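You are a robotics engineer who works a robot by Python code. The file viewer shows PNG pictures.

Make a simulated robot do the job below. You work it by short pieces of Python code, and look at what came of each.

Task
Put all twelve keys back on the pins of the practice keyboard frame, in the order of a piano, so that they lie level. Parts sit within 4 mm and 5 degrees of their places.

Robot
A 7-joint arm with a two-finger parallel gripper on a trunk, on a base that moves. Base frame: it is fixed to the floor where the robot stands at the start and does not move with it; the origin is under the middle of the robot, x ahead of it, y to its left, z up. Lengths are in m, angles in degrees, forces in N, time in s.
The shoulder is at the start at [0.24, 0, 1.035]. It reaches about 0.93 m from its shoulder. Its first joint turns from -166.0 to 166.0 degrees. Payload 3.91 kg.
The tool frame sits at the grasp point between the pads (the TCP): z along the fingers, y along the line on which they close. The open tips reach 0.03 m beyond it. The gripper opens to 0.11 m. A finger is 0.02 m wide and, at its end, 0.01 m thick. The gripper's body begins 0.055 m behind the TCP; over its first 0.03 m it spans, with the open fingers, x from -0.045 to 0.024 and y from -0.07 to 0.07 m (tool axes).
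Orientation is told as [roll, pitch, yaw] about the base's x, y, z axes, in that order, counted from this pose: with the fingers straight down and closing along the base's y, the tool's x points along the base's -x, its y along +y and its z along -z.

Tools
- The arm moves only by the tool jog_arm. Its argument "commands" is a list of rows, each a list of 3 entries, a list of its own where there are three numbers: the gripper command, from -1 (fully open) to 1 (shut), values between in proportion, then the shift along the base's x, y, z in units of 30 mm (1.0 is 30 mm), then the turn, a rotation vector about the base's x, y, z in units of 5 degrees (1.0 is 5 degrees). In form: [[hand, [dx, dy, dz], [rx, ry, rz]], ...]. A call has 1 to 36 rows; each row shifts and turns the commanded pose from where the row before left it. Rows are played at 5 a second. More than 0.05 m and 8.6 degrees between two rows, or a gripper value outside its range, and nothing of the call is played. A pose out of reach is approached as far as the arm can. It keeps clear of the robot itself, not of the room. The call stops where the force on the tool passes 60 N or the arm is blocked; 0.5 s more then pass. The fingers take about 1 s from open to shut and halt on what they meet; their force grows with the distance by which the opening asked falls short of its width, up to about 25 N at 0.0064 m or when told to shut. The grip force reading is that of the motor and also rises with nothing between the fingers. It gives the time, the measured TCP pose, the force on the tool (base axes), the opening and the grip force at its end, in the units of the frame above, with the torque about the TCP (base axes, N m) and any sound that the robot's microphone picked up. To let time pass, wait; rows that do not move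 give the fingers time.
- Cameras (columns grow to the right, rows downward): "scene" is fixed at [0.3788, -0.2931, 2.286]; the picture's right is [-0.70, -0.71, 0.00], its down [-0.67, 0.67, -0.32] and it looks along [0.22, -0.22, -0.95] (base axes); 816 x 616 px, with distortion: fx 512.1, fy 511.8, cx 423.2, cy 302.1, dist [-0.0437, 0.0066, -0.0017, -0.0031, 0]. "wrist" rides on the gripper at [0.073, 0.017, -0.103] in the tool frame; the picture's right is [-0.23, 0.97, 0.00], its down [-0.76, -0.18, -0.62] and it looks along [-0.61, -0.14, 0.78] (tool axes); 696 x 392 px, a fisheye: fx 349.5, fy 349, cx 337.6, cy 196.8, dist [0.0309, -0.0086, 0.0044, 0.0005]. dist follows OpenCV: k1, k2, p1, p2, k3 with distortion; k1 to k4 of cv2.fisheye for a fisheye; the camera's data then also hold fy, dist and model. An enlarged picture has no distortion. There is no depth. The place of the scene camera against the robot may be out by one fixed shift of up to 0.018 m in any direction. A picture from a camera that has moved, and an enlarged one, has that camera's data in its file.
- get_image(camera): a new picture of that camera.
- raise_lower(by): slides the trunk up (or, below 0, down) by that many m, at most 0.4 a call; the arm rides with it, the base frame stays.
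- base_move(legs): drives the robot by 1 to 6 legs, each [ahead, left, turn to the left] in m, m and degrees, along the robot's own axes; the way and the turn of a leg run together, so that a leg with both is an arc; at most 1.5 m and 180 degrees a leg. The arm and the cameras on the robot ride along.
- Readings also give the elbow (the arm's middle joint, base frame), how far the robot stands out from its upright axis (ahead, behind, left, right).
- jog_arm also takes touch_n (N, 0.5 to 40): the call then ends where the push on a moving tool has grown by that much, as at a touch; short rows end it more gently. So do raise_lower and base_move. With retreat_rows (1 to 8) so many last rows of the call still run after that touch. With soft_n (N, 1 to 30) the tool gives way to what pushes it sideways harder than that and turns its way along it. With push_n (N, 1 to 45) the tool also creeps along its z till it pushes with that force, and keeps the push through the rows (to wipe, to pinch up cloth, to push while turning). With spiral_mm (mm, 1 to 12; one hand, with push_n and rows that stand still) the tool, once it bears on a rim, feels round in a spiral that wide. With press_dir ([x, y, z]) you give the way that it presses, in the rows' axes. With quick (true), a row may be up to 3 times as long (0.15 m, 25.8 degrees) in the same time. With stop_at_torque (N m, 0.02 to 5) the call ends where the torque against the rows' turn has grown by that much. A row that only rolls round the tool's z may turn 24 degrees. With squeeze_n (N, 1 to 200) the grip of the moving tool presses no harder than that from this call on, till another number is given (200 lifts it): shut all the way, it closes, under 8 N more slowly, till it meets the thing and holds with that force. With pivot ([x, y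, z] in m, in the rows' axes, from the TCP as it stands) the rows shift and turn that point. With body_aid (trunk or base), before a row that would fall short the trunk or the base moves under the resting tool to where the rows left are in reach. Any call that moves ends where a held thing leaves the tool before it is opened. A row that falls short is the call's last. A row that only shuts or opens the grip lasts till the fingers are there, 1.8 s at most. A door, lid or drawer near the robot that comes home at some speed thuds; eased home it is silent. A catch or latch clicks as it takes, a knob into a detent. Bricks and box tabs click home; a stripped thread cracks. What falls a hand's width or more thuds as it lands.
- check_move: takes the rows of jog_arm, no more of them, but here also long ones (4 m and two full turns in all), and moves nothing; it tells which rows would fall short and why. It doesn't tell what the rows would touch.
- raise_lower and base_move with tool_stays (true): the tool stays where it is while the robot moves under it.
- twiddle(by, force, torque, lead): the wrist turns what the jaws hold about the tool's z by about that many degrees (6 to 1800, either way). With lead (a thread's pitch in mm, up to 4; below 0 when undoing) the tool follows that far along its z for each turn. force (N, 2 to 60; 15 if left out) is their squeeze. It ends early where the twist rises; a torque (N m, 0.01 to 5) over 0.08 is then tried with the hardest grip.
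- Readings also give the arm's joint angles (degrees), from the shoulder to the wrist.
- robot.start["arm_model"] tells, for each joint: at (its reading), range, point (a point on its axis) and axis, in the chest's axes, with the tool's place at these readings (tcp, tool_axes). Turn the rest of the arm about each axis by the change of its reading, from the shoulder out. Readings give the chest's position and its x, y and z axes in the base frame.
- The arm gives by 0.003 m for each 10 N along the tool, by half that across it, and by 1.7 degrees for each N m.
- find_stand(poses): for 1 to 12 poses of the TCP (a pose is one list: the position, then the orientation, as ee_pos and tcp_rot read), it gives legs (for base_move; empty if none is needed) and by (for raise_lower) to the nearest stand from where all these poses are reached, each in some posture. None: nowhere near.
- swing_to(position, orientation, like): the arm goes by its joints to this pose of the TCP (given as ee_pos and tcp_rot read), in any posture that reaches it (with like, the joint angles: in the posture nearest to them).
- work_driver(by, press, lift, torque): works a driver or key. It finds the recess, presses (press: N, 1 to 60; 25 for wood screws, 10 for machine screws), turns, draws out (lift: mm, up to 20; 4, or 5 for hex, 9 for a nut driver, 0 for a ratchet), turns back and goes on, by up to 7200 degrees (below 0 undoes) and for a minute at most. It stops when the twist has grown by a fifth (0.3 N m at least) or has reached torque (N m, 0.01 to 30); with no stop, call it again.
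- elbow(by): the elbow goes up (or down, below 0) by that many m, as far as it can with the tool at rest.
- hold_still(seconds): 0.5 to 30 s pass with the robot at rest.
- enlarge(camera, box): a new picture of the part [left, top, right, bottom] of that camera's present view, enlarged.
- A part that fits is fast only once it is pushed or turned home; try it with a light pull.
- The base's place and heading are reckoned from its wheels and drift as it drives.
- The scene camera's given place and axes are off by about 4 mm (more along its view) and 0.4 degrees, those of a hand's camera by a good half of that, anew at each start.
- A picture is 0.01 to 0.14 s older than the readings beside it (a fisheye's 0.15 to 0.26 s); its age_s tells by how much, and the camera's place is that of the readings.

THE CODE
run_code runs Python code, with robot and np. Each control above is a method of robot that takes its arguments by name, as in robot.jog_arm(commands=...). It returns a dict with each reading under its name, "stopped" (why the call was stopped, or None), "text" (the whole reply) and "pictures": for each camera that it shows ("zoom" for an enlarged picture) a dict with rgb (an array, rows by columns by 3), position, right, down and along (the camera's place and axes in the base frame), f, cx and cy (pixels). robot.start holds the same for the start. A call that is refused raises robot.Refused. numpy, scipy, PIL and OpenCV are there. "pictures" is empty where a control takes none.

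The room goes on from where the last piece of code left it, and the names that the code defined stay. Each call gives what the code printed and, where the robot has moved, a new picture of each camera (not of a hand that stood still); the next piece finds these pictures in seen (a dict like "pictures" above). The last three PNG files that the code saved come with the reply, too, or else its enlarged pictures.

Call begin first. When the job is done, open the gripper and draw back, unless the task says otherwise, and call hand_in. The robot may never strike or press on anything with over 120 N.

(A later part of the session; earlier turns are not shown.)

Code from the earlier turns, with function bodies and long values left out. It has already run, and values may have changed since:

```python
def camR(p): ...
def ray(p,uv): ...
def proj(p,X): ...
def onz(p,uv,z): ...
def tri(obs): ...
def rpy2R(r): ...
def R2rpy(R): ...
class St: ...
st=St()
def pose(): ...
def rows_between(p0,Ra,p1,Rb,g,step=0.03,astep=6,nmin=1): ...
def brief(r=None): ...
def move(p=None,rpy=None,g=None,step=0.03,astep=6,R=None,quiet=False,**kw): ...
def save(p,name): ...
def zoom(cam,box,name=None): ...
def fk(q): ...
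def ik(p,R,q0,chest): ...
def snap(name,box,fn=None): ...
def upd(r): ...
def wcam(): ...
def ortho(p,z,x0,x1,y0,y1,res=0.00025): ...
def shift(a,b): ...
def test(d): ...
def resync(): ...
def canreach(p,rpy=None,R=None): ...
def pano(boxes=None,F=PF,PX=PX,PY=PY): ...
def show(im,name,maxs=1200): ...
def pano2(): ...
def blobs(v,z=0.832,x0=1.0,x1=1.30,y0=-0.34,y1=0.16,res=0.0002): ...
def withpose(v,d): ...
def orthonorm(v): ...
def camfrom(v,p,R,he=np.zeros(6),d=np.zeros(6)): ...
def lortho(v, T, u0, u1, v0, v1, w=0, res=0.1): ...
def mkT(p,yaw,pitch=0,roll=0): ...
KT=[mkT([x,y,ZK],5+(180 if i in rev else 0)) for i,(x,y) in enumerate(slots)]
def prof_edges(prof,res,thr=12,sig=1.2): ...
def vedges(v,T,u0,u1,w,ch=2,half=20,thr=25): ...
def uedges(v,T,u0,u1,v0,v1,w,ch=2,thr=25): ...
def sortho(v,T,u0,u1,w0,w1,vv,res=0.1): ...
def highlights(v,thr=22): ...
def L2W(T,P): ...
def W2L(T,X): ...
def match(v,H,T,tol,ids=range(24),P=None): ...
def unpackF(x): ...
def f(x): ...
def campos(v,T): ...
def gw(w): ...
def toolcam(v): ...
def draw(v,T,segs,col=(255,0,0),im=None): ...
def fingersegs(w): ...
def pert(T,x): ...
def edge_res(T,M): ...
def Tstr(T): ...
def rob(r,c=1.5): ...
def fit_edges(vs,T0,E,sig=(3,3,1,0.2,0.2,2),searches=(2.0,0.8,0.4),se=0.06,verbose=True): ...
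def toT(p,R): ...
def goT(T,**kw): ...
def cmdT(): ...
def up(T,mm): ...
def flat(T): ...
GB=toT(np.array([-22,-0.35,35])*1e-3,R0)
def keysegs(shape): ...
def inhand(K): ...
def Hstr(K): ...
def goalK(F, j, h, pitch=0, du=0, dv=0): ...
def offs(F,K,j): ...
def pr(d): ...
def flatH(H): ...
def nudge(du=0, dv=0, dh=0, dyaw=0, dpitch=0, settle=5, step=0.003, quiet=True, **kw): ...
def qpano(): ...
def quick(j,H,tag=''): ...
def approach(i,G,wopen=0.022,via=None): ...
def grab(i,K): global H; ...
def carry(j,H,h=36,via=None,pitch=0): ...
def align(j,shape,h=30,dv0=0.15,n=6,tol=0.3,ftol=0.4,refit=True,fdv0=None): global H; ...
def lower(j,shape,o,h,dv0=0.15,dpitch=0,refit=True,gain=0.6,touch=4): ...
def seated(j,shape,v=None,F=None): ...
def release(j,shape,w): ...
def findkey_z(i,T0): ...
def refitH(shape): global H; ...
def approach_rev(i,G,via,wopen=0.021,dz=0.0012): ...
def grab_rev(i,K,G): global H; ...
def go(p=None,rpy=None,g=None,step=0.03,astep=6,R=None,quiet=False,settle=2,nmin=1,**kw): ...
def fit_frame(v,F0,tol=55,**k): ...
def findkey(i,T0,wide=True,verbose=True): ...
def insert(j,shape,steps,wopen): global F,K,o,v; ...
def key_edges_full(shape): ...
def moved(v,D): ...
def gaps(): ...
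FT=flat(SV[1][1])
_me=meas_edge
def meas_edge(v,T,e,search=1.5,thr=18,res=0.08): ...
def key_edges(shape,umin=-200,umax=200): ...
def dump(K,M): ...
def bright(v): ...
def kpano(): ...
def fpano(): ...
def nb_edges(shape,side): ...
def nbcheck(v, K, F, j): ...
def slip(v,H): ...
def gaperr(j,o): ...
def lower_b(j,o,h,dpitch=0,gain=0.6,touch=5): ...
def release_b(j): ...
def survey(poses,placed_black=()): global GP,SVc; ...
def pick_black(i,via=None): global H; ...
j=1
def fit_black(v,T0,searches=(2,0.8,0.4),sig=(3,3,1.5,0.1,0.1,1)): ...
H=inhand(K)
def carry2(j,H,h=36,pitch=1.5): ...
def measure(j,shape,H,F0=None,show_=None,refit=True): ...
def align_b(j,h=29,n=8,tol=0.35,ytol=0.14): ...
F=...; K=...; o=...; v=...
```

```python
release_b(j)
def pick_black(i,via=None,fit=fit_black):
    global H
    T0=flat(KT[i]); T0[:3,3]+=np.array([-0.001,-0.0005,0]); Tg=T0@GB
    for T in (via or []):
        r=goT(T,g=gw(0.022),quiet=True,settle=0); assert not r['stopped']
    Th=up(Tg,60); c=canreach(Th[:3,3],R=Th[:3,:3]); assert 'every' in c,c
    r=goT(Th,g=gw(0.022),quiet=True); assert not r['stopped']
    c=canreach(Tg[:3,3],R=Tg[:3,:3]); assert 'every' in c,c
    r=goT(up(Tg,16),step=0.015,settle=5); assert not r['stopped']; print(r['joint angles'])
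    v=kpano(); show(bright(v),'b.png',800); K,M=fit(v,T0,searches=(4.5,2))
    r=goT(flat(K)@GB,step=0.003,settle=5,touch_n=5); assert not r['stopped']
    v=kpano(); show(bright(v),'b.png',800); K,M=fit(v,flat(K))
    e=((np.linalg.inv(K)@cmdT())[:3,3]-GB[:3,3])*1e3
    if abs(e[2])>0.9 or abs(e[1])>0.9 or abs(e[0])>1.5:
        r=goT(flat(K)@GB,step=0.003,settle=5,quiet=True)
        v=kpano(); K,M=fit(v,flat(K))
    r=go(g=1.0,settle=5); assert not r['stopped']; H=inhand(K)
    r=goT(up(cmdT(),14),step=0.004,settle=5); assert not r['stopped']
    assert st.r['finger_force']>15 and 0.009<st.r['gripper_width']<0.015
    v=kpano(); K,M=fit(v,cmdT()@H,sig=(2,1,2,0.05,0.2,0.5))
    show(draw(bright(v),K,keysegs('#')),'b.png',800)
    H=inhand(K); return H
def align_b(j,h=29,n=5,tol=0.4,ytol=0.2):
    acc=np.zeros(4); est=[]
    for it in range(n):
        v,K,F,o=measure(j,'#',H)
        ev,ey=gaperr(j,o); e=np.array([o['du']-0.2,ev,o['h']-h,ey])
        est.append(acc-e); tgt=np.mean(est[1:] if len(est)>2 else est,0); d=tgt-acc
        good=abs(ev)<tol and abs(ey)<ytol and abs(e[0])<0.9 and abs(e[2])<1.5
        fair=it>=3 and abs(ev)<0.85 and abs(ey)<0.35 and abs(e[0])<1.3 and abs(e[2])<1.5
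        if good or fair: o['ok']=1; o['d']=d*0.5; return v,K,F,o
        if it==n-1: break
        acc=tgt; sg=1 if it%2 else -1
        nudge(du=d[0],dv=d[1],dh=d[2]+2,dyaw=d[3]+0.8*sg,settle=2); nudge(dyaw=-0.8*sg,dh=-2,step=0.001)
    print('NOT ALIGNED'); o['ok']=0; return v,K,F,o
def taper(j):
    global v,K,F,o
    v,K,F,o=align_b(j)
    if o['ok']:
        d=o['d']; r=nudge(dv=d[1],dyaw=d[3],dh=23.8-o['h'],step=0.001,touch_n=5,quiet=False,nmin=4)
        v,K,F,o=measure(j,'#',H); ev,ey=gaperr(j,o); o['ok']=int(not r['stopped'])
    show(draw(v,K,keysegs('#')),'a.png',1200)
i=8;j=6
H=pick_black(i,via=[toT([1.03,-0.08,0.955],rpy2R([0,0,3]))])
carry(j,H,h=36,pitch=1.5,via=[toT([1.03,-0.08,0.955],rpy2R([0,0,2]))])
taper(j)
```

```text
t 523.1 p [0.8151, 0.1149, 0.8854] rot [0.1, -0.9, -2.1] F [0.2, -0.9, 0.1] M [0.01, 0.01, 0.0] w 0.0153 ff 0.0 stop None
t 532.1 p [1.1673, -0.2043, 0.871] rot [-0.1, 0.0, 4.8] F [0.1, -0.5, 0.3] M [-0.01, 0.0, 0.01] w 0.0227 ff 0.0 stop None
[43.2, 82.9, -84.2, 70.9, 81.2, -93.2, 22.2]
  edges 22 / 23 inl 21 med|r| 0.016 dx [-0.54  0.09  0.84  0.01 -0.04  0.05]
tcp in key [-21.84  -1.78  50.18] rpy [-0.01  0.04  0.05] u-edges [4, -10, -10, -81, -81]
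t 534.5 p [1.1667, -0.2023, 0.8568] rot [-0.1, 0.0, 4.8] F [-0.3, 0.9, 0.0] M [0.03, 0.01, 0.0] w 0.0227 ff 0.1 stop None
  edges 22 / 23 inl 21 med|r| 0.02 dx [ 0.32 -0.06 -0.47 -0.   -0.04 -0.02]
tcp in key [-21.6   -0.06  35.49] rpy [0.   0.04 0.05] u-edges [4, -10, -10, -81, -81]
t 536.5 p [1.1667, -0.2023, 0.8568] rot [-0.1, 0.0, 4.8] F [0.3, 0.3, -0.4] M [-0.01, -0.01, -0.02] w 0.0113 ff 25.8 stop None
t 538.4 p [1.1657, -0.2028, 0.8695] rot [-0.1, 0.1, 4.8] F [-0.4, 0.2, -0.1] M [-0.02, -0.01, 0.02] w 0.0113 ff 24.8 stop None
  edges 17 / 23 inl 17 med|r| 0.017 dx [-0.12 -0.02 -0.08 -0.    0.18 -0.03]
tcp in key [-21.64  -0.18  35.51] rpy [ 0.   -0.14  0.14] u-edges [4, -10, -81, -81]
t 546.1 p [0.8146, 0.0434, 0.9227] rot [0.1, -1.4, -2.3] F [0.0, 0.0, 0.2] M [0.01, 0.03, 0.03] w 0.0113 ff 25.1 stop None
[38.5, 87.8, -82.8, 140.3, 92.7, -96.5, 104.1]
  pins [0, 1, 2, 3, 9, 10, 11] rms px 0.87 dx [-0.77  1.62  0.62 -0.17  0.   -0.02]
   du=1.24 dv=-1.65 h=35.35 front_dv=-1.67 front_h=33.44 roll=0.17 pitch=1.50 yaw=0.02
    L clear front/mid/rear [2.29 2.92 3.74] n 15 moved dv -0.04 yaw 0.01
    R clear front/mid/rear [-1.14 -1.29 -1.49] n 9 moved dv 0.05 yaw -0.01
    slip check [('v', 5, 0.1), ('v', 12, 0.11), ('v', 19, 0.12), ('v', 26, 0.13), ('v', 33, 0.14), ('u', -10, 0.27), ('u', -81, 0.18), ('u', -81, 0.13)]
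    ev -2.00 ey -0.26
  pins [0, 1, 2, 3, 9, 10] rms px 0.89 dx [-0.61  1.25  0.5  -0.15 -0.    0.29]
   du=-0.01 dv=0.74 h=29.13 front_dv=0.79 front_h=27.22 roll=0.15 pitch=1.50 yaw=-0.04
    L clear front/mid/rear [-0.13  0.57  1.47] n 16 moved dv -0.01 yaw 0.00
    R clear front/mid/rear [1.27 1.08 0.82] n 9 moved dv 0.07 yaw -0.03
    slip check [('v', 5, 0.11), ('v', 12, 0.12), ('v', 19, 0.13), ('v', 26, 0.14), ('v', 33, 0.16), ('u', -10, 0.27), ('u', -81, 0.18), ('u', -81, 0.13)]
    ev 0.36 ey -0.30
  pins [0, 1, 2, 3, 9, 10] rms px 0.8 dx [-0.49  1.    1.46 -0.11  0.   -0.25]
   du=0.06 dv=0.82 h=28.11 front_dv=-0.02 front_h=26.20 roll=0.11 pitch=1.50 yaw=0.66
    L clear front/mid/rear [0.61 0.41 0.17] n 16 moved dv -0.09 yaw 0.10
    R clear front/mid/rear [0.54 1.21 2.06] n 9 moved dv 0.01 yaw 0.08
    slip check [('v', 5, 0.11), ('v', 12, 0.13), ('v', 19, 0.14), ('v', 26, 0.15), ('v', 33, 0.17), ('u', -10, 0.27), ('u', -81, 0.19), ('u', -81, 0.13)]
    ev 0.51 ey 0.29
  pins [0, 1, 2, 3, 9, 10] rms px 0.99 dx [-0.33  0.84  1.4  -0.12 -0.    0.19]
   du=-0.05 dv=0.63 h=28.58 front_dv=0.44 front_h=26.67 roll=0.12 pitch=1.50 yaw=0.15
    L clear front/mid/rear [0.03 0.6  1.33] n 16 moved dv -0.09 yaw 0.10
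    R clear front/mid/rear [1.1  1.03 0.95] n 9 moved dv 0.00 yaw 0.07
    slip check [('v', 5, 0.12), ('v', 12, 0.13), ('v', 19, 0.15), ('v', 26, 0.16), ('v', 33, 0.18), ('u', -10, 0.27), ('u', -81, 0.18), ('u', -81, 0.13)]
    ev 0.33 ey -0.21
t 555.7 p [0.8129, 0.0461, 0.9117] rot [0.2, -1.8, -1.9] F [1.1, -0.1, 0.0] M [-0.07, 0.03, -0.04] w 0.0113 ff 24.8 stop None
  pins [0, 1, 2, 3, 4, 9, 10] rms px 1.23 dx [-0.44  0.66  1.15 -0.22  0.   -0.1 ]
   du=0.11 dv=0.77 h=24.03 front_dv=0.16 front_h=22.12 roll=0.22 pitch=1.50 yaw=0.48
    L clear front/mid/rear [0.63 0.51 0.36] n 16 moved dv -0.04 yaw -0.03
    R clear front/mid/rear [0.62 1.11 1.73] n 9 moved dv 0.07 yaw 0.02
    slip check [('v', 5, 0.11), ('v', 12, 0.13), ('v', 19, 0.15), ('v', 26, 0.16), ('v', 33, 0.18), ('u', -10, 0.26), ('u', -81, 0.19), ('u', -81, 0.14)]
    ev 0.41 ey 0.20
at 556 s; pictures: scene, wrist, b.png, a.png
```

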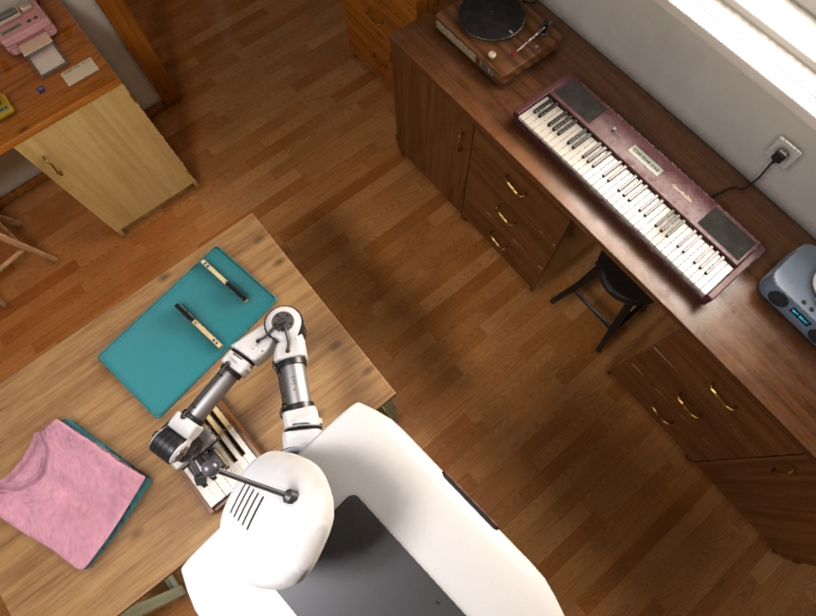

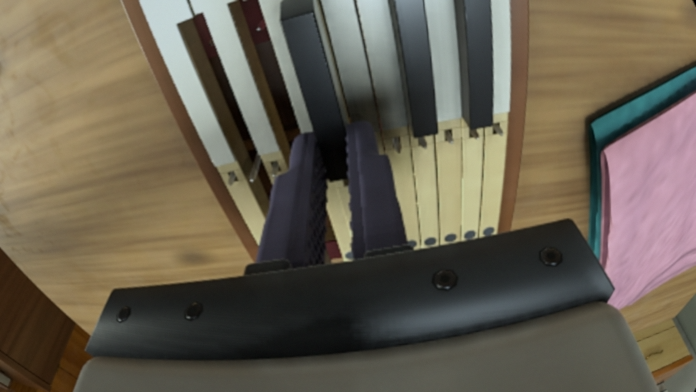

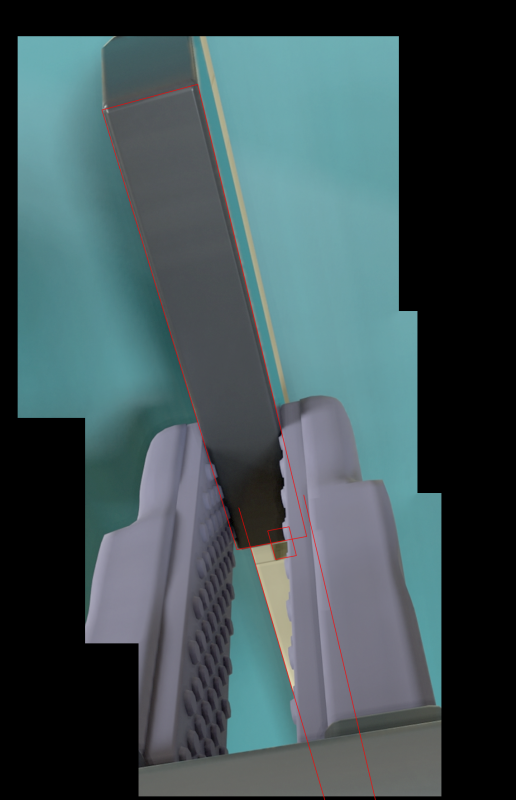

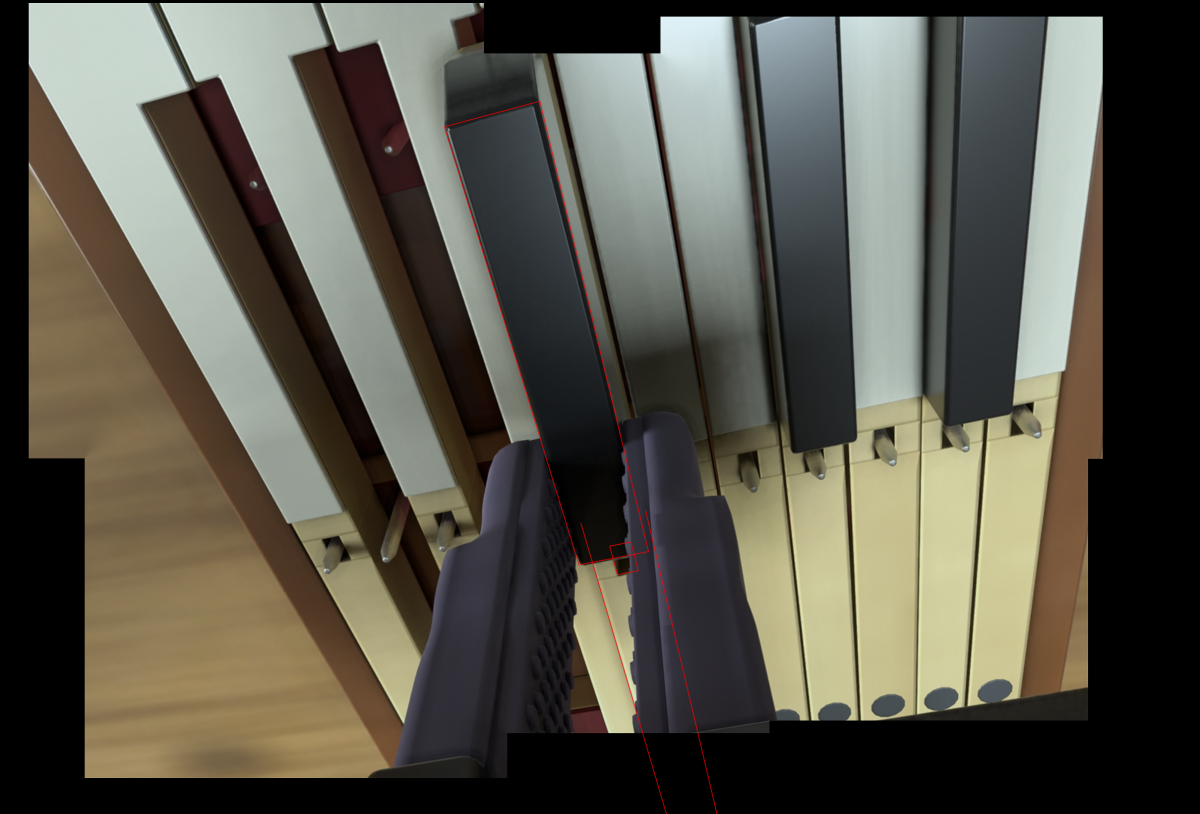

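```python
def finish_b(j):
    global v,K,F,o
    for h,dp,g_ in ((19.5,0,0.4),(13,0,0.4),(7,0,0.4),(2.2,-0.8,0.4)):
        if not o['ok']: break
        v,K,F,o=lower_b(j,o,h,dpitch=dp,gain=g_)
    show(v,'a.png',1200)
    if o['ok']: release_b(j)
    else: print('HALTED')
finish_b(j)
```

```text
ev 0.41 ey 0.20
t 557.9 p [0.8125, 0.0447, 0.9071] rot [0.2, -1.7, -1.9] F [0.7, 0.6, -0.3] M [-0.03, 0.04, 0.04] w 0.0113 ff 25.0 stop None
  pins [0, 2, 9, 10] rms px 1.19 dx [-0.52  0.57  0.93 -0.04 -0.    0.03]
   du=0.17 dv=0.69 h=19.75 front_dv=0.25 front_h=17.84 roll=0.04 pitch=1.50 yaw=0.35
    L clear front/mid/rear [0.96 0.8  0.6 ] n 14 moved dv 0.17 yaw -0.19
    R clear front/mid/rear [0.32 0.86 1.55] n 9 moved dv 0.23 yaw -0.14
    slip check [('v', 5, 0.12), ('v', 12, 0.13), ('v', 19, 0.15), ('v', 26, 0.17), ('v', 33, 0.18), ('u', -10, 0.27), ('u', -81, 0.19), ('u', -81, 0.14)]
    ev 0.14 ey 0.23
    ev 0.14 ey 0.23
t 560.5 p [0.8146, 0.0458, 0.901] rot [0.1, -1.6, -1.9] F [0.6, -1.2, -0.6] M [-0.04, -0.01, -0.02] w 0.0113 ff 25.0 stop None
  pins [0, 4, 9, 10, 11] rms px 1.08 dx [-0.69  0.49  1.79  0.08  0.    0.08]
   du=0.34 dv=0.75 h=12.15 front_dv=0.35 front_h=10.25 roll=-0.08 pitch=1.50 yaw=0.31
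    L clear front/mid/rear [0.83 0.82 0.81] n 14 moved dv 0.24 yaw -0.13
    R clear front/mid/rear [0.37 0.82 1.4 ] n 8 moved dv 0.33 yaw -0.12
    slip check [('v', 5, 0.11), ('v', 12, 0.13), ('v', 19, 0.15), ('v', 26, 0.16), ('v', 33, 0.18), ('u', -10, 0.26), ('u', -81, 0.19), ('u', -81, 0.14)]
    ev 0.11 ey 0.15
    ev 0.11 ey 0.15
t 562.9 p [0.8137, 0.0451, 0.8952] rot [0.2, -1.6, -1.9] F [-0.4, 0.7, 0.2] M [-0.01, -0.01, -0.02] w 0.0113 ff 24.5 stop None
  pins [0, 4, 9, 10, 11] rms px 0.94 dx [-0.51  0.53  1.73  0.05  0.    0.07]
   du=0.16 dv=0.70 h=7.06 front_dv=0.30 front_h=5.15 roll=-0.05 pitch=1.50 yaw=0.31
    L clear front/mid/rear [0.9  0.86 0.81] n 14 moved dv 0.24 yaw -0.14
    R clear front/mid/rear [0.32 0.81 1.43] n 8 moved dv 0.30 yaw -0.14
    slip check [('v', 5, 0.12), ('v', 12, 0.13), ('v', 19, 0.15), ('v', 26, 0.17), ('v', 33, 0.19), ('u', -10, 0.25), ('u', -81, 0.19), ('u', -81, 0.14)]
    ev 0.08 ey 0.18
    ev 0.08 ey 0.18
t 565.1 p [0.8151, 0.0456, 0.8898] rot [-0.1, -0.7, -1.9] F [-1.1, -2.3, 0.0] M [-0.08, 0.03, -0.05] w 0.0113 ff 25.0 stop None
  pins [4, 9, 10, 11] rms px 0.56 dx [-0.61  0.3   1.66 -0.01 -0.    0.07]
   du=0.01 dv=0.96 h=2.26 front_dv=0.56 front_h=1.37 roll=0.02 pitch=0.70 yaw=0.31
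    L clear front/mid/rear [0.58 0.77 1.01] n 14 moved dv 0.41 yaw 0.01
    R clear front/mid/rear [0.69 1.04 1.49] n 8 moved dv 0.32 yaw -0.05
    slip check [('v', 5, 0.08), ('v', 12, 0.1), ('v', 19, 0.11), ('v', 26, 0.13), ('v', 33, 0.14), ('u', -10, 0.16), ('u', -81, 0.18), ('u', -81, 0.13)]
    ev 0.25 ey 0.05
t 567.3 p [0.8147, 0.046, 0.8898] rot [-0.1, -0.7, -1.9] F [-0.2, -0.1, 0.2] M [0.02, -0.01, 0.0] w 0.0156 ff 0.1 stop None
at 570 s; pictures: scene, wrist, a.png
```

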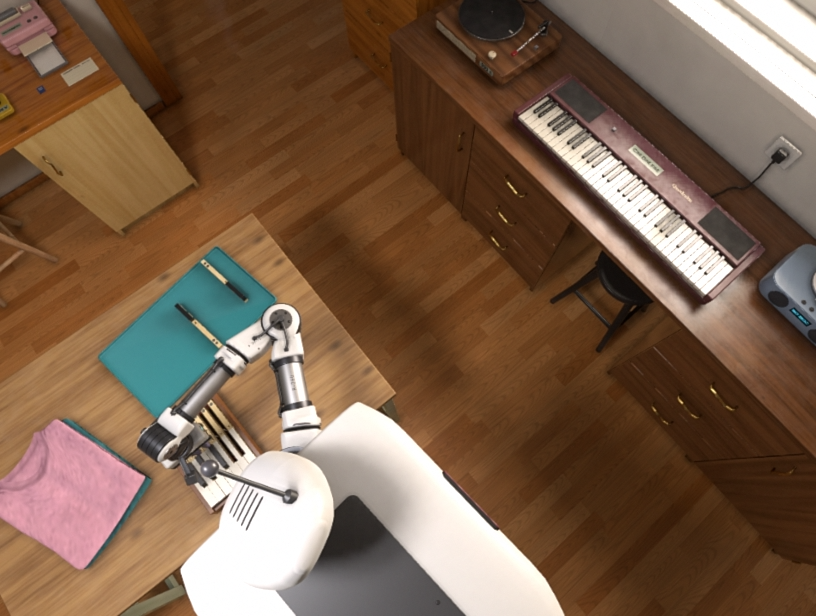

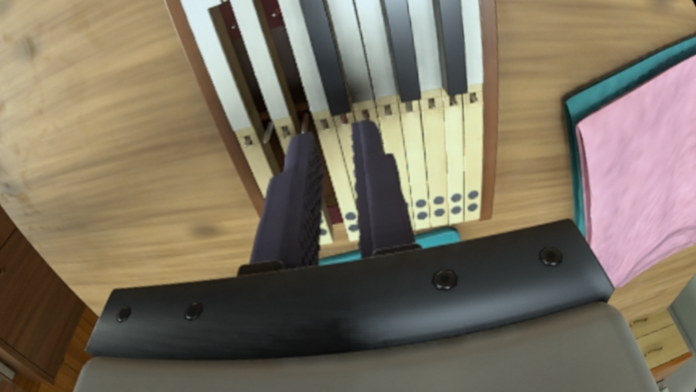

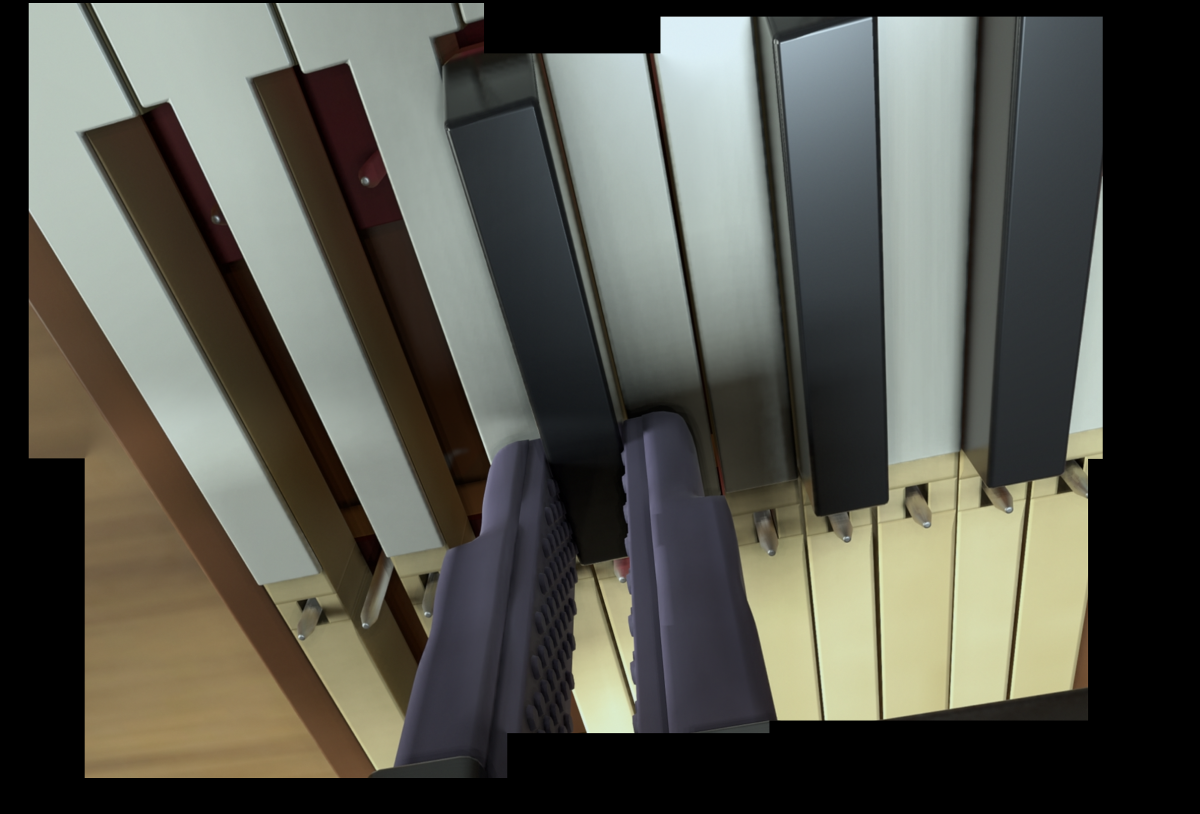

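```python
FT[:3,3]+=np.array([-0.0005,0.0008,0.0012])
def measure(j,shape,H,F0=None,show_=None,refit=True):
    v=fpano(); K=cmdT()@H
    ids=[k for k in range(12) if abs(k-j)>=2]
    F,m=fit_frame(v,FT if F0 is None else F0,ids=ids,thr=8,sig=(3,3,1.5,0.1,0.1,0.3)); o=offs(F,K,j); pr(o)
    assert len(m)>=4
    o['nb']=nbcheck(v,K,F,j); slip(v,H)
    return v,K,F,o
i=10;j=8
H=pick_black(i,via=[toT([1.03,-0.12,0.955],rpy2R([0,0,3]))])
carry(j,H,h=36,pitch=1.5,via=[toT([1.03,-0.12,0.955],rpy2R([0,0,2]))])
taper(j)
```

```text
t 576.2 p [1.1726, -0.2782, 0.8695] rot [-0.2, 0.0, 4.8] F [-0.5, -0.2, 0.1] M [-0.03, -0.02, -0.01] w 0.0227 ff 0.0 stop None
[46.3, 83.1, -84.3, 64.1, 81.1, -92.1, 12.6]
  edges 22 / 23 inl 21 med|r| 0.013 dx [-1.21  0.22  1.88  0.03 -0.04  0.11]
tcp in key [-22.14  -0.69  49.14] rpy [-0.03  0.04 -0.12] u-edges [4, -10, -10, -81, -81]
t 578.4 p [1.1736, -0.2775, 0.8572] rot [-0.2, 0.0, 4.8] F [-0.2, -0.3, 0.3] M [0.03, 0.0, -0.01] w 0.0227 ff 0.1 stop None
  edges 22 / 23 inl 20 med|r| 0.013 dx [ 0.11 -0.05 -0.33  0.01  0.05 -0.02]
tcp in key [-20.87  -0.58  35.31] rpy [-0.01 -0.05 -0.1 ] u-edges [4, -10, -10, -81, -81]
t 580.4 p [1.1736, -0.2776, 0.8573] rot [-0.2, 0.0, 5.4] F [0.4, 0.0, -0.5] M [0.0, 0.0, 0.01] w 0.0111 ff 25.1 stop None
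t 582.3 p [1.1744, -0.277, 0.8694] rot [-0.2, 0.0, 5.4] F [1.0, -0.2, -0.1] M [0.03, 0.0, 0.0] w 0.0111 ff 24.9 stop None
  edges 17 / 23 inl 17 med|r| 0.018 dx [-0.09  0.03  0.25  0.   -0.16  0.03]
tcp in key [-20.78  -0.23  35.12] rpy [-0.01  0.11  0.  ] u-edges [4, -10, -81, -81]
t 590.7 p [0.8141, 0.0193, 0.9225] rot [-0.1, -1.3, -2.1] F [0.3, 1.2, 0.0] M [0.01, 0.0, 0.04] w 0.0111 ff 24.8 stop None
[43.8, 92.7, -85.2, 142.4, 94.2, -91.1, 100.9]
  pins [1, 2, 3, 4, 5, 11] rms px 0.98 dx [ 0.17 -0.75  1.09 -0.09  0.   -0.44]
   du=0.56 dv=0.74 h=34.86 front_dv=0.19 front_h=32.95 roll=0.09 pitch=1.50 yaw=0.43
    L clear front/mid/rear [ 0.79  0.33 -0.26] n 14 moved dv -0.13 yaw -0.00
    R clear front/mid/rear [0.61 1.08 1.68] n 9 moved dv 0.02 yaw 0.12
    slip check [('v', 5, 0.06), ('v', 12, 0.07), ('v', 19, 0.07), ('v', 26, 0.08), ('v', 33, 0.09), ('u', -10, 0.13), ('u', -81, 0.2), ('u', -81, 0.17)]
    ev 0.45 ey 0.31
  pins [1, 2, 3, 4, 5, 11] rms px 1.03 dx [ 0.13 -0.21  0.83 -0.09 -0.    0.01]
   du=-0.02 dv=-0.24 h=29.25 front_dv=0.16 front_h=27.34 roll=0.09 pitch=1.50 yaw=-0.32
    L clear front/mid/rear [0.67 1.34 2.19] n 15 moved dv -0.11 yaw -0.01
    R clear front/mid/rear [ 0.72  0.05 -0.82] n 9 moved dv 0.07 yaw 0.13
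    slip check [('v', 5, 0.06), ('v', 12, 0.07), ('v', 19, 0.08), ('v', 26, 0.08), ('v', 33, 0.09), ('u', -10, 0.13), ('u', -81, 0.2), ('u', -81, 0.16)]
    ev -0.58 ey -0.45
  pins [1, 2, 3, 4, 5, 11] rms px 1.06 dx [-0.18 -0.85 -0.03 -0.09  0.   -0.26]
   du=0.55 dv=0.69 h=29.99 front_dv=0.47 front_h=28.09 roll=0.09 pitch=1.50 yaw=0.17
    L clear front/mid/rear [0.47 0.38 0.27] n 15 moved dv -0.13 yaw -0.02
    R clear front/mid/rear [0.92 1.02 1.14] n 9 moved dv 0.03 yaw 0.10
    slip check [('v', 5, 0.06), ('v', 12, 0.07), ('v', 19, 0.08), ('v', 26, 0.08), ('v', 33, 0.09), ('u', -10, 0.12), ('u', -81, 0.2), ('u', -81, 0.16)]
    ev 0.39 ey 0.06
t 598.3 p [0.8134, 0.019, 0.9114] rot [-0.1, -1.0, -2.3] F [-0.4, 0.2, 0.3] M [0.03, 0.02, 0.02] w 0.0111 ff 25.2 stop None
  pins [2, 3, 4, 5, 11] rms px 0.9 dx [-0.43 -0.64  0.52 -0.06  0.   -0.22]
   du=0.78 dv=0.46 h=23.27 front_dv=0.25 front_h=21.36 roll=0.06 pitch=1.50 yaw=0.17
    L clear front/mid/rear [0.74 0.62 0.46] n 12 moved dv -0.12 yaw -0.04
    R clear front/mid/rear [0.66 0.76 0.89] n 9 moved dv 0.07 yaw 0.10
    slip check [('v', 5, 0.06), ('v', 12, 0.07), ('v', 19, 0.08), ('v', 26, 0.08), ('v', 33, 0.08), ('u', -10, 0.12), ('u', -81, 0.2), ('u', -81, 0.16)]
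    ev 0.14 ey 0.07
at 598 s; pictures: scene, wrist, b.png, a.png
```

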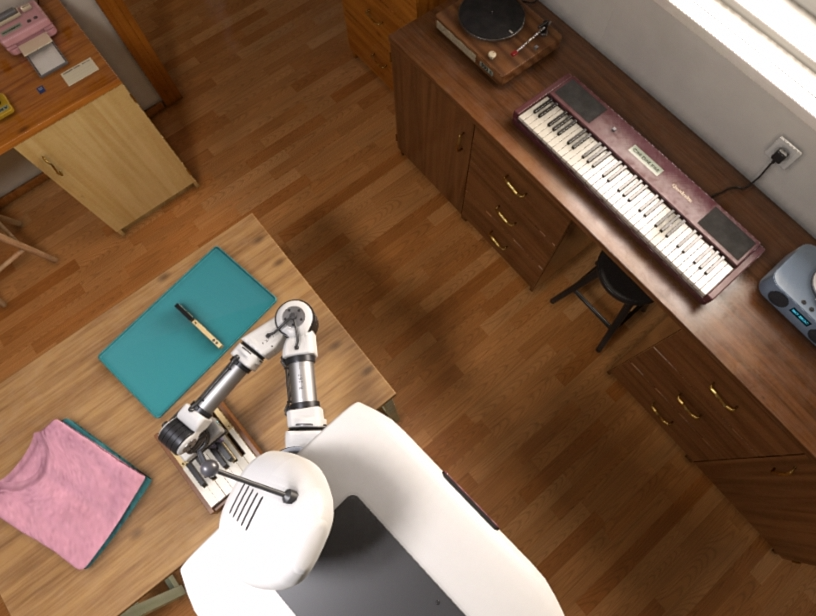

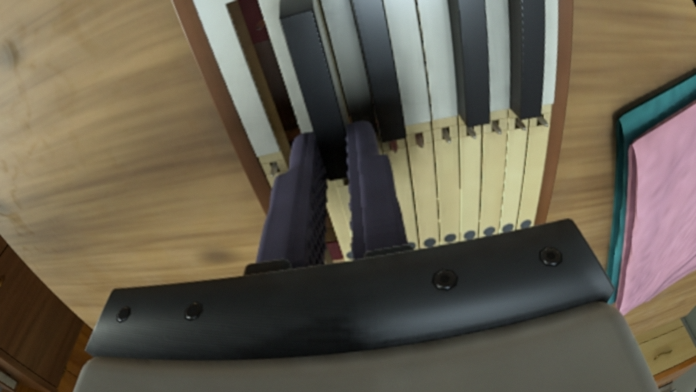

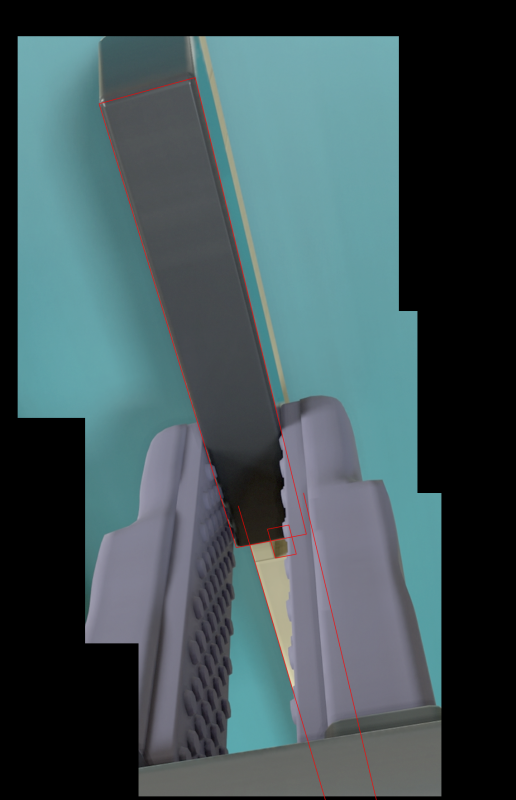

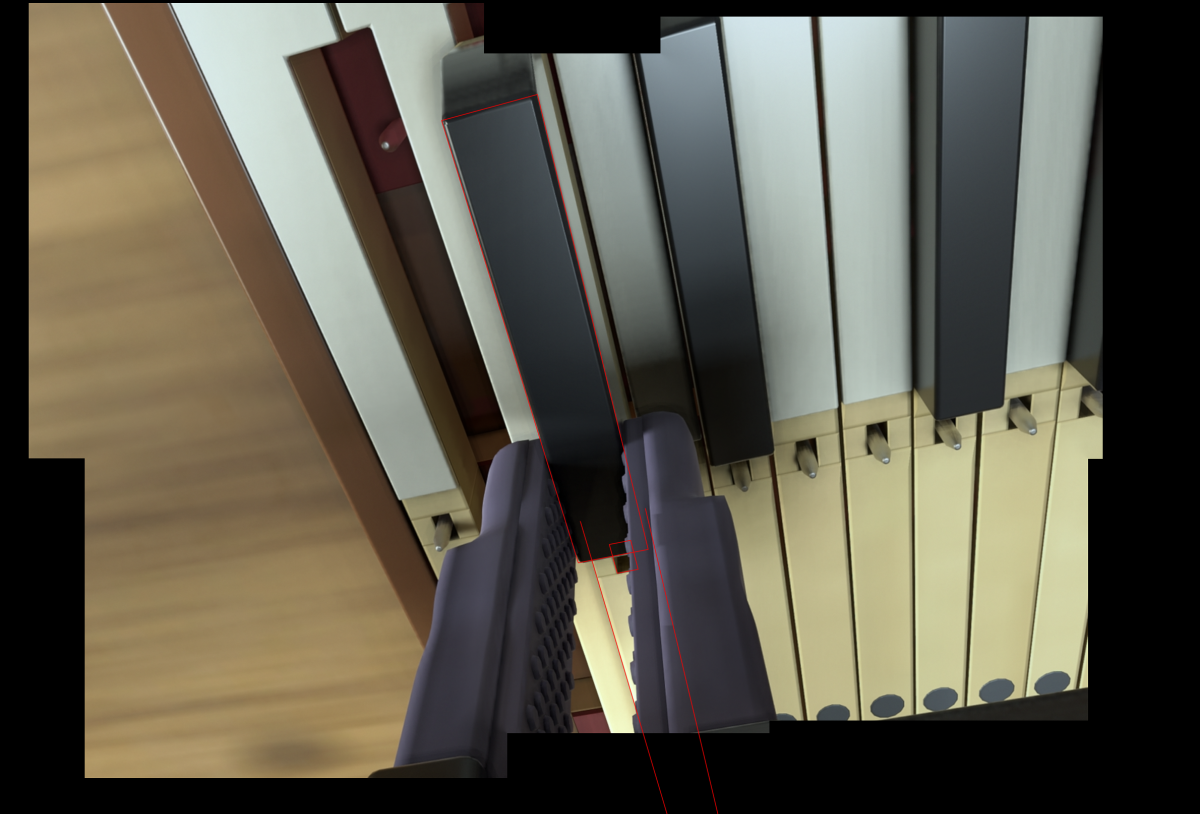

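```python
finish_b(j)
```

```text
ev 0.14 ey 0.07
t 600.3 p [0.8137, 0.0192, 0.9066] rot [-0.1, -1.0, -2.3] F [-0.9, 0.2, -0.3] M [0.01, 0.04, 0.0] w 0.0111 ff 24.6 stop None
  pins [4, 5, 11] rms px 0.07 dx [ 0.47 -0.55  0.4   0.01 -0.   -0.17]
   du=-0.38 dv=0.37 h=19.67 front_dv=0.21 front_h=17.76 roll=-0.01 pitch=1.50 yaw=0.12
Traceback (most recent call last):
  File "code82", line 2, in <module>
    finish_b(j)
    ~~~~~~~~^^^
  File "code80", line 6, in finish_b
    v,K,F,o=lower_b(j,o,h,dpitch=dp,gain=g_)
            ~~~~~~~^^^^^^^^^^^^^^^^^^^^^^^^^
  File "code70", line 21, in lower_b
    v,K,F,o=measure(j,'#',H); ev,ey=gaperr(j,o)
            ~~~~~~~^^^^^^^^^
  File "code81", line 7, in measure
    assert len(m)>=4
           ^^^^^^^^^
AssertionError
at 600 s; pictures: scene, wrist, 1323_zoom.png, 1324_zoom.png, 1325_zoom.png
```

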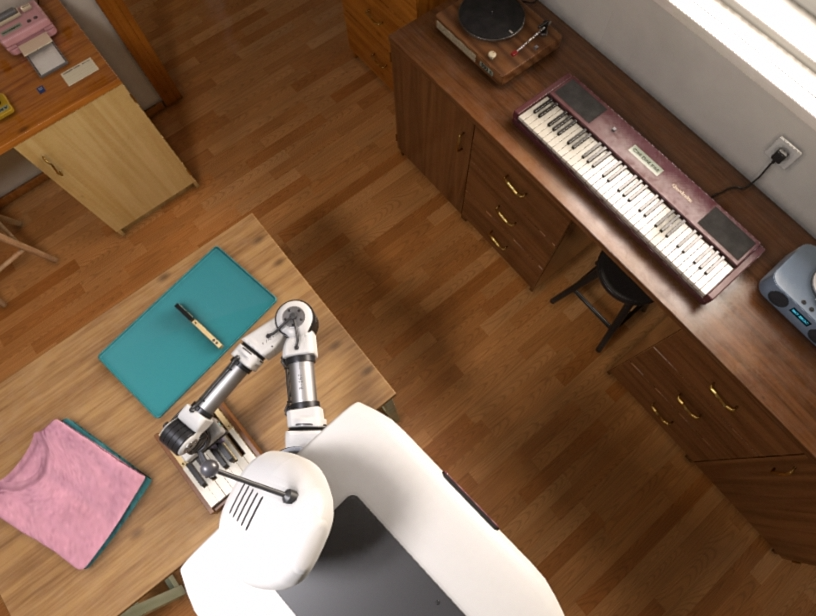

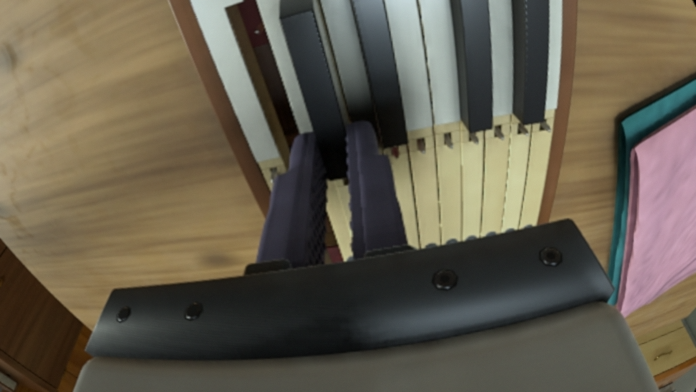

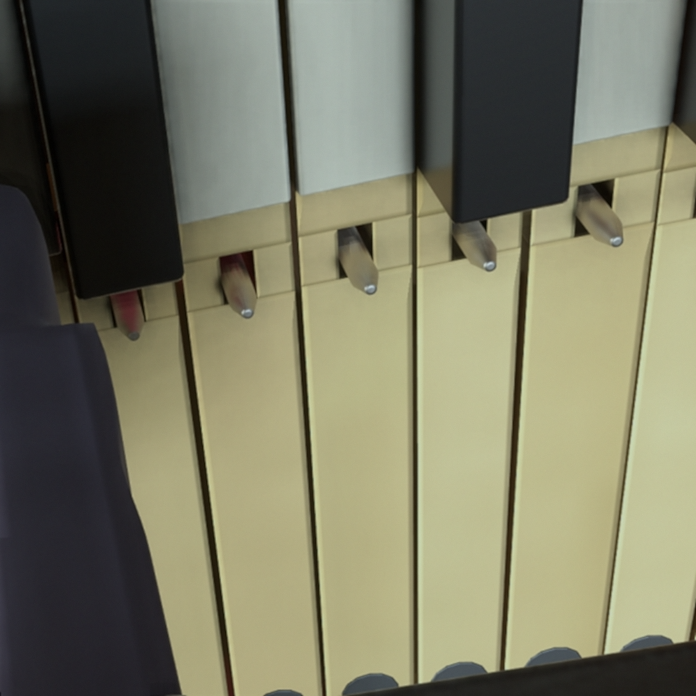

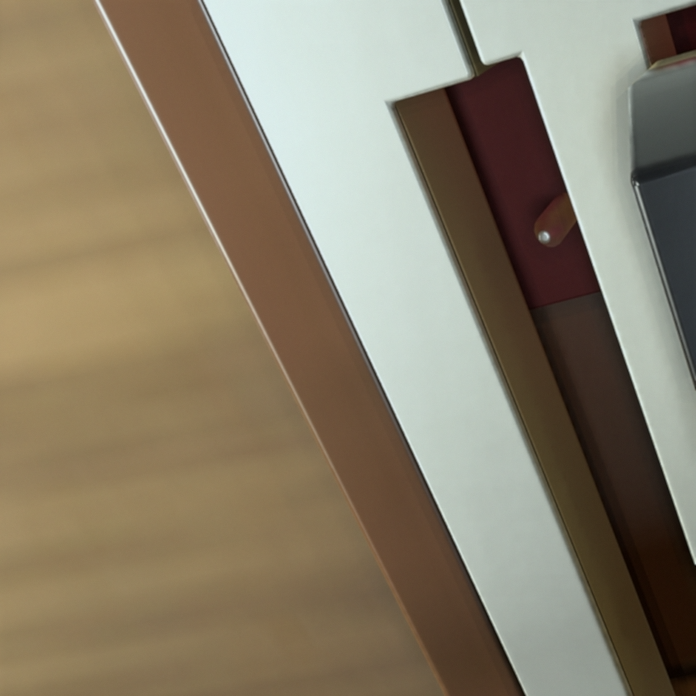

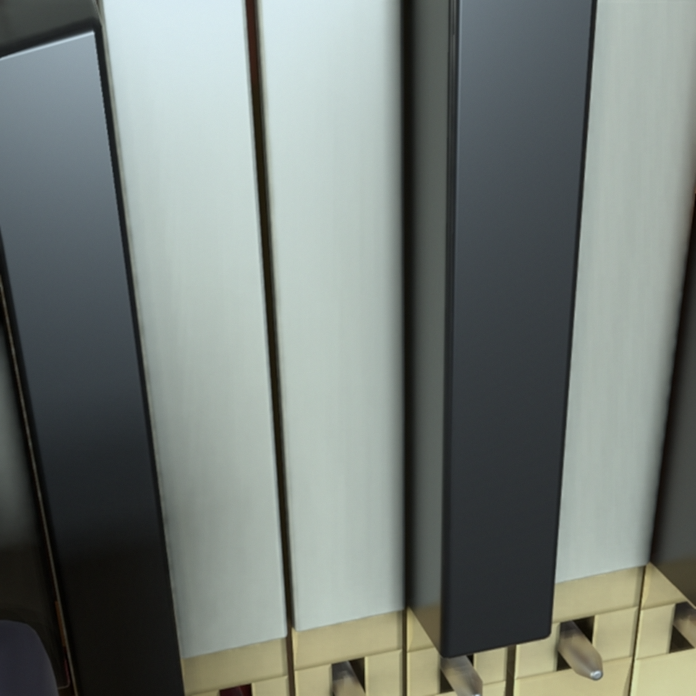

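```python
_hl=highlights
def highlights(v,thr=22):
    im=v['rgb'].astype(np.float32); c=np.clip((im[...,2]-0.62*im[...,0])*2.0+40,0,255)
    o_=dict(v); o_['rgb']=np.repeat(c[...,None],3,2); return _hl(o_,thr)
v,K,F,o=measure(j,'#',H); ev,ey=gaperr(j,o); o['ok']=1
for h,dp,g_ in ((13,0,0.4),(7,0,0.4),(2.2,-0.8,0.4)):
    if not o['ok']: break
    v,K,F,o=lower_b(j,o,h,dpitch=dp,gain=g_)
show(v,'a.png',1200)
if o['ok']: release_b(j)
```

```text
pins [2, 3, 4, 5, 6, 11] rms px 0.93 dx [ 0.71 -0.5   0.17 -0.07  0.   -0.24]
   du=-0.57 dv=0.32 h=19.85 front_dv=0.08 front_h=17.94 roll=0.07 pitch=1.50 yaw=0.19
    L clear front/mid/rear [0.84 0.78 0.71] n 11 moved dv -0.10 yaw 0.02
    R clear front/mid/rear [0.55 0.64 0.76] n 9 moved dv 0.04 yaw 0.13
    slip check [('v', 5, 0.06), ('v', 12, 0.07), ('v', 19, 0.08), ('v', 26, 0.09), ('v', 33, 0.09), ('u', -10, 0.12), ('u', -81, 0.21), ('u', -81, 0.17)]
    ev -0.00 ey 0.05
    ev -0.00 ey 0.05
t 602.9 p [0.8129, 0.0205, 0.898] rot [0.1, -1.4, -2.4] F [-0.6, 0.1, -0.4] M [-0.02, 0.03, -0.02] w 0.0111 ff 24.9 stop None
  pins [2, 3, 4, 5, 6, 11] rms px 1.04 dx [ 0.38 -0.79  0.82 -0.04 -0.    0.01]
   du=-0.09 dv=0.61 h=12.37 front_dv=0.69 front_h=10.46 roll=0.04 pitch=1.50 yaw=-0.06
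    L clear front/mid/rear [0.47 0.62 0.81] n 9 moved dv 0.03 yaw -0.09
    R clear front/mid/rear [1.01 0.88 0.71] n 8 moved dv 0.10 yaw 0.02
    slip check [('v', 5, 0.05), ('v', 12, 0.06), ('v', 19, 0.07), ('v', 26, 0.08), ('v', 33, 0.08), ('u', -10, 0.12), ('u', -81, 0.21), ('u', -81, 0.17)]
    ev 0.20 ey -0.09
    ev 0.20 ey -0.09
t 605.3 p [0.8125, 0.0201, 0.8949] rot [0.1, -1.4, -2.4] F [0.2, 0.2, 0.0] M [-0.02, 0.01, 0.01] w 0.0111 ff 25.0 stop None
  pins [2, 3, 4, 5, 11] rms px 0.58 dx [ 0.48 -0.81  0.19 -0.09  0.   -0.02]
   du=-0.17 dv=0.57 h=7.60 front_dv=0.61 front_h=5.69 roll=0.09 pitch=1.50 yaw=-0.03
    L clear front/mid/rear [0.51 0.73 1.01] n 10 moved dv 0.10 yaw -0.01
    R clear front/mid/rear [0.95 0.86 0.73] n 8 moved dv 0.08 yaw 0.04
    slip check [('v', 5, 0.07), ('v', 12, 0.08), ('v', 19, 0.1), ('v', 26, 0.11), ('v', 33, 0.12), ('u', -10, 0.11), ('u', -81, 0.21), ('u', -81, 0.17)]
    ev 0.13 ey -0.11
    ev 0.13 ey -0.11
t 607.7 p [0.8133, 0.0198, 0.8897] rot [0.1, -0.7, -2.4] F [-0.4, 0.5, -0.4] M [-0.01, 0.03, 0.01] w 0.0111 ff 25.1 stop None
  pins [2, 3, 4, 5, 6, 11] rms px 1.24 dx [ 0.09 -0.53  0.77 -0.02 -0.    0.04]
   du=-0.07 dv=0.28 h=1.66 front_dv=0.39 front_h=0.77 roll=0.02 pitch=0.70 yaw=-0.08
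    L clear front/mid/rear [0.73 0.99 1.33] n 10 moved dv 0.07 yaw -0.04
    R clear front/mid/rear [0.72 0.57 0.38] n 8 moved dv 0.07 yaw 0.02
    slip check [('v', 5, 0.05), ('v', 12, 0.06), ('v', 19, 0.08), ('v', 26, 0.1), ('v', 33, 0.12), ('u', -10, 0.04), ('u', -81, 0.2), ('u', -81, 0.16)]
    ev -0.14 ey -0.14
t 609.7 p [0.8133, 0.0198, 0.8897] rot [0.1, -0.7, -2.4] F [-0.1, -0.6, -0.4] M [0.01, 0.01, -0.04] w 0.0156 ff 0.0 stop None
at 613 s; pictures: scene, wrist, a.png
```

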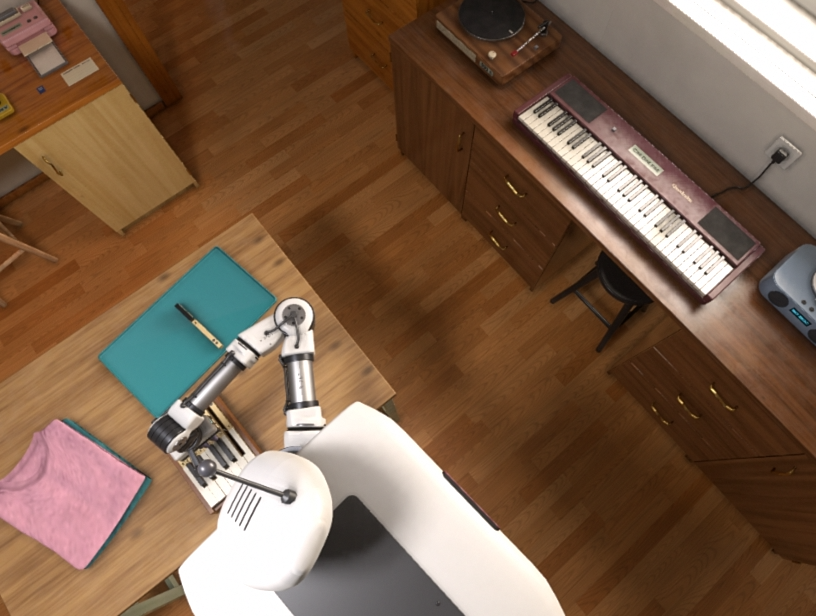

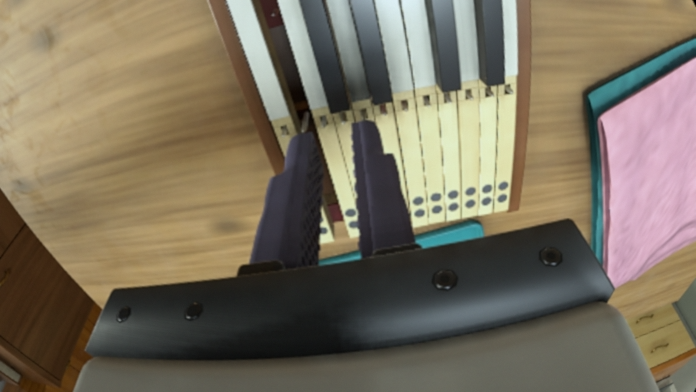

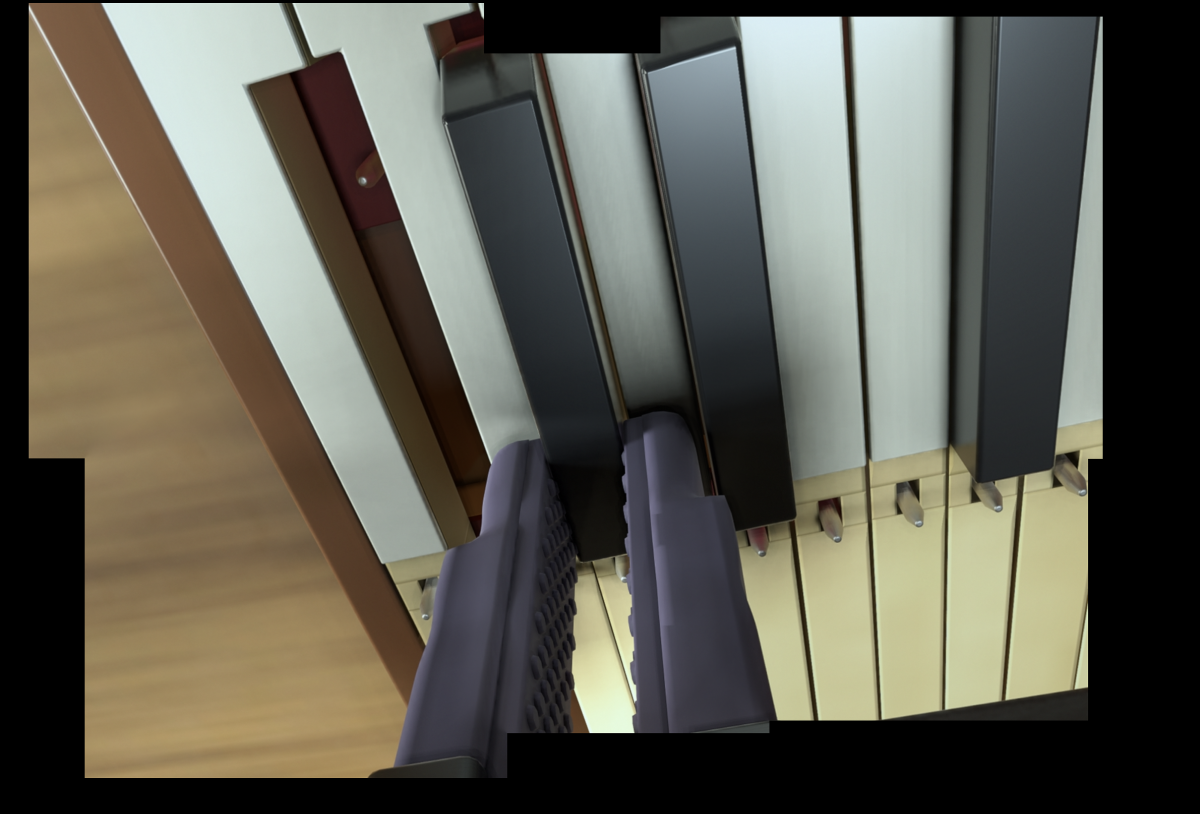

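```python
i=6;j=10
Tt=goalK(FT,j,0,0.7)@GB; print(canreach(Tt[:3,3],R=Tt[:3,:3]))
def fit_black_rev(v,T0,searches=(2,0.8,0.4),sig=None):
    Ev=[e for e in key_edges('#') if e[0]=='v' and abs(e[1])>6]
    T,M=fit_edges([v],T0,Ev,searches=searches[:2],sig=(0.01,3,0.05,0.02,0.02,0.3))
    m=_me(v,T,('u',-10.45,-4.5,-2.8,14,0,1),7,15); assert m is not None
    T=pert(T,[edge_res(T,[m])[0],0,0,0,0,0]); print(Hstr(T))
    return T,M
H=pick_black(i,via=[toT([1.0,-0.04,0.955],rpy2R([0,0,80])),toT([1.13,-0.12,0.94],rpy2R([0,0,160]))],fit=fit_black_rev)
```

```text
every row is in reach
t 622.3 p [1.1761, -0.1292, 0.8682] rot [0.1, 0.3, -175.1] F [0.4, 0.0, 0.8] M [-0.02, 0.0, -0.02] w 0.0222 ff 0.0 stop None
[35.8, 81.3, -85.3, 69.5, 80.0, -91.1, -151.6]
  edges 14 / 16 inl 14 med|r| 0.029 dx [-0.   -0.64  0.    0.    0.   -0.14]
tcp in key [-23.86   0.24  51.  ] rpy [-0.   -0.    0.14]
t 624.7 p [1.1739, -0.1276, 0.8546] rot [0.1, 0.3, -175.1] F [0.3, 0.0, 0.6] M [-0.02, -0.01, 0.0] w 0.0222 ff 0.0 stop None
  edges 15 / 16 inl 14 med|r| 0.023 dx [ 0.    1.1   0.01  0.   -0.   -0.14]
tcp in key [-22.02  -1.5   34.99] rpy [-0.    0.    0.14]
  edges 15 / 16 inl 14 med|r| 0.027 dx [-0.   -0.37  0.01  0.   -0.   -0.15]
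tcp in key [-21.89  -0.04  34.99] rpy [-0.    0.    0.15]
t 627.8 p [1.1745, -0.1288, 0.8541] rot [0.1, 0.3, -175.6] F [0.1, 0.4, -0.9] M [-0.01, 0.03, 0.0] w 0.0114 ff 24.5 stop None
t 629.7 p [1.1745, -0.1277, 0.8672] rot [0.1, 0.3, -175.6] F [-0.7, -1.1, -0.6] M [-0.02, 0.0, -0.01] w 0.0114 ff 24.9 stop None
  edges 12 / 16 inl 12 med|r| 0.026 dx [ 0.   -0.19  0.    0.    0.    0.11]
tcp in key [-21.97   0.19  34.99] rpy [-0.    0.    0.04]
at 630 s; pictures: scene, wrist, b.png
```

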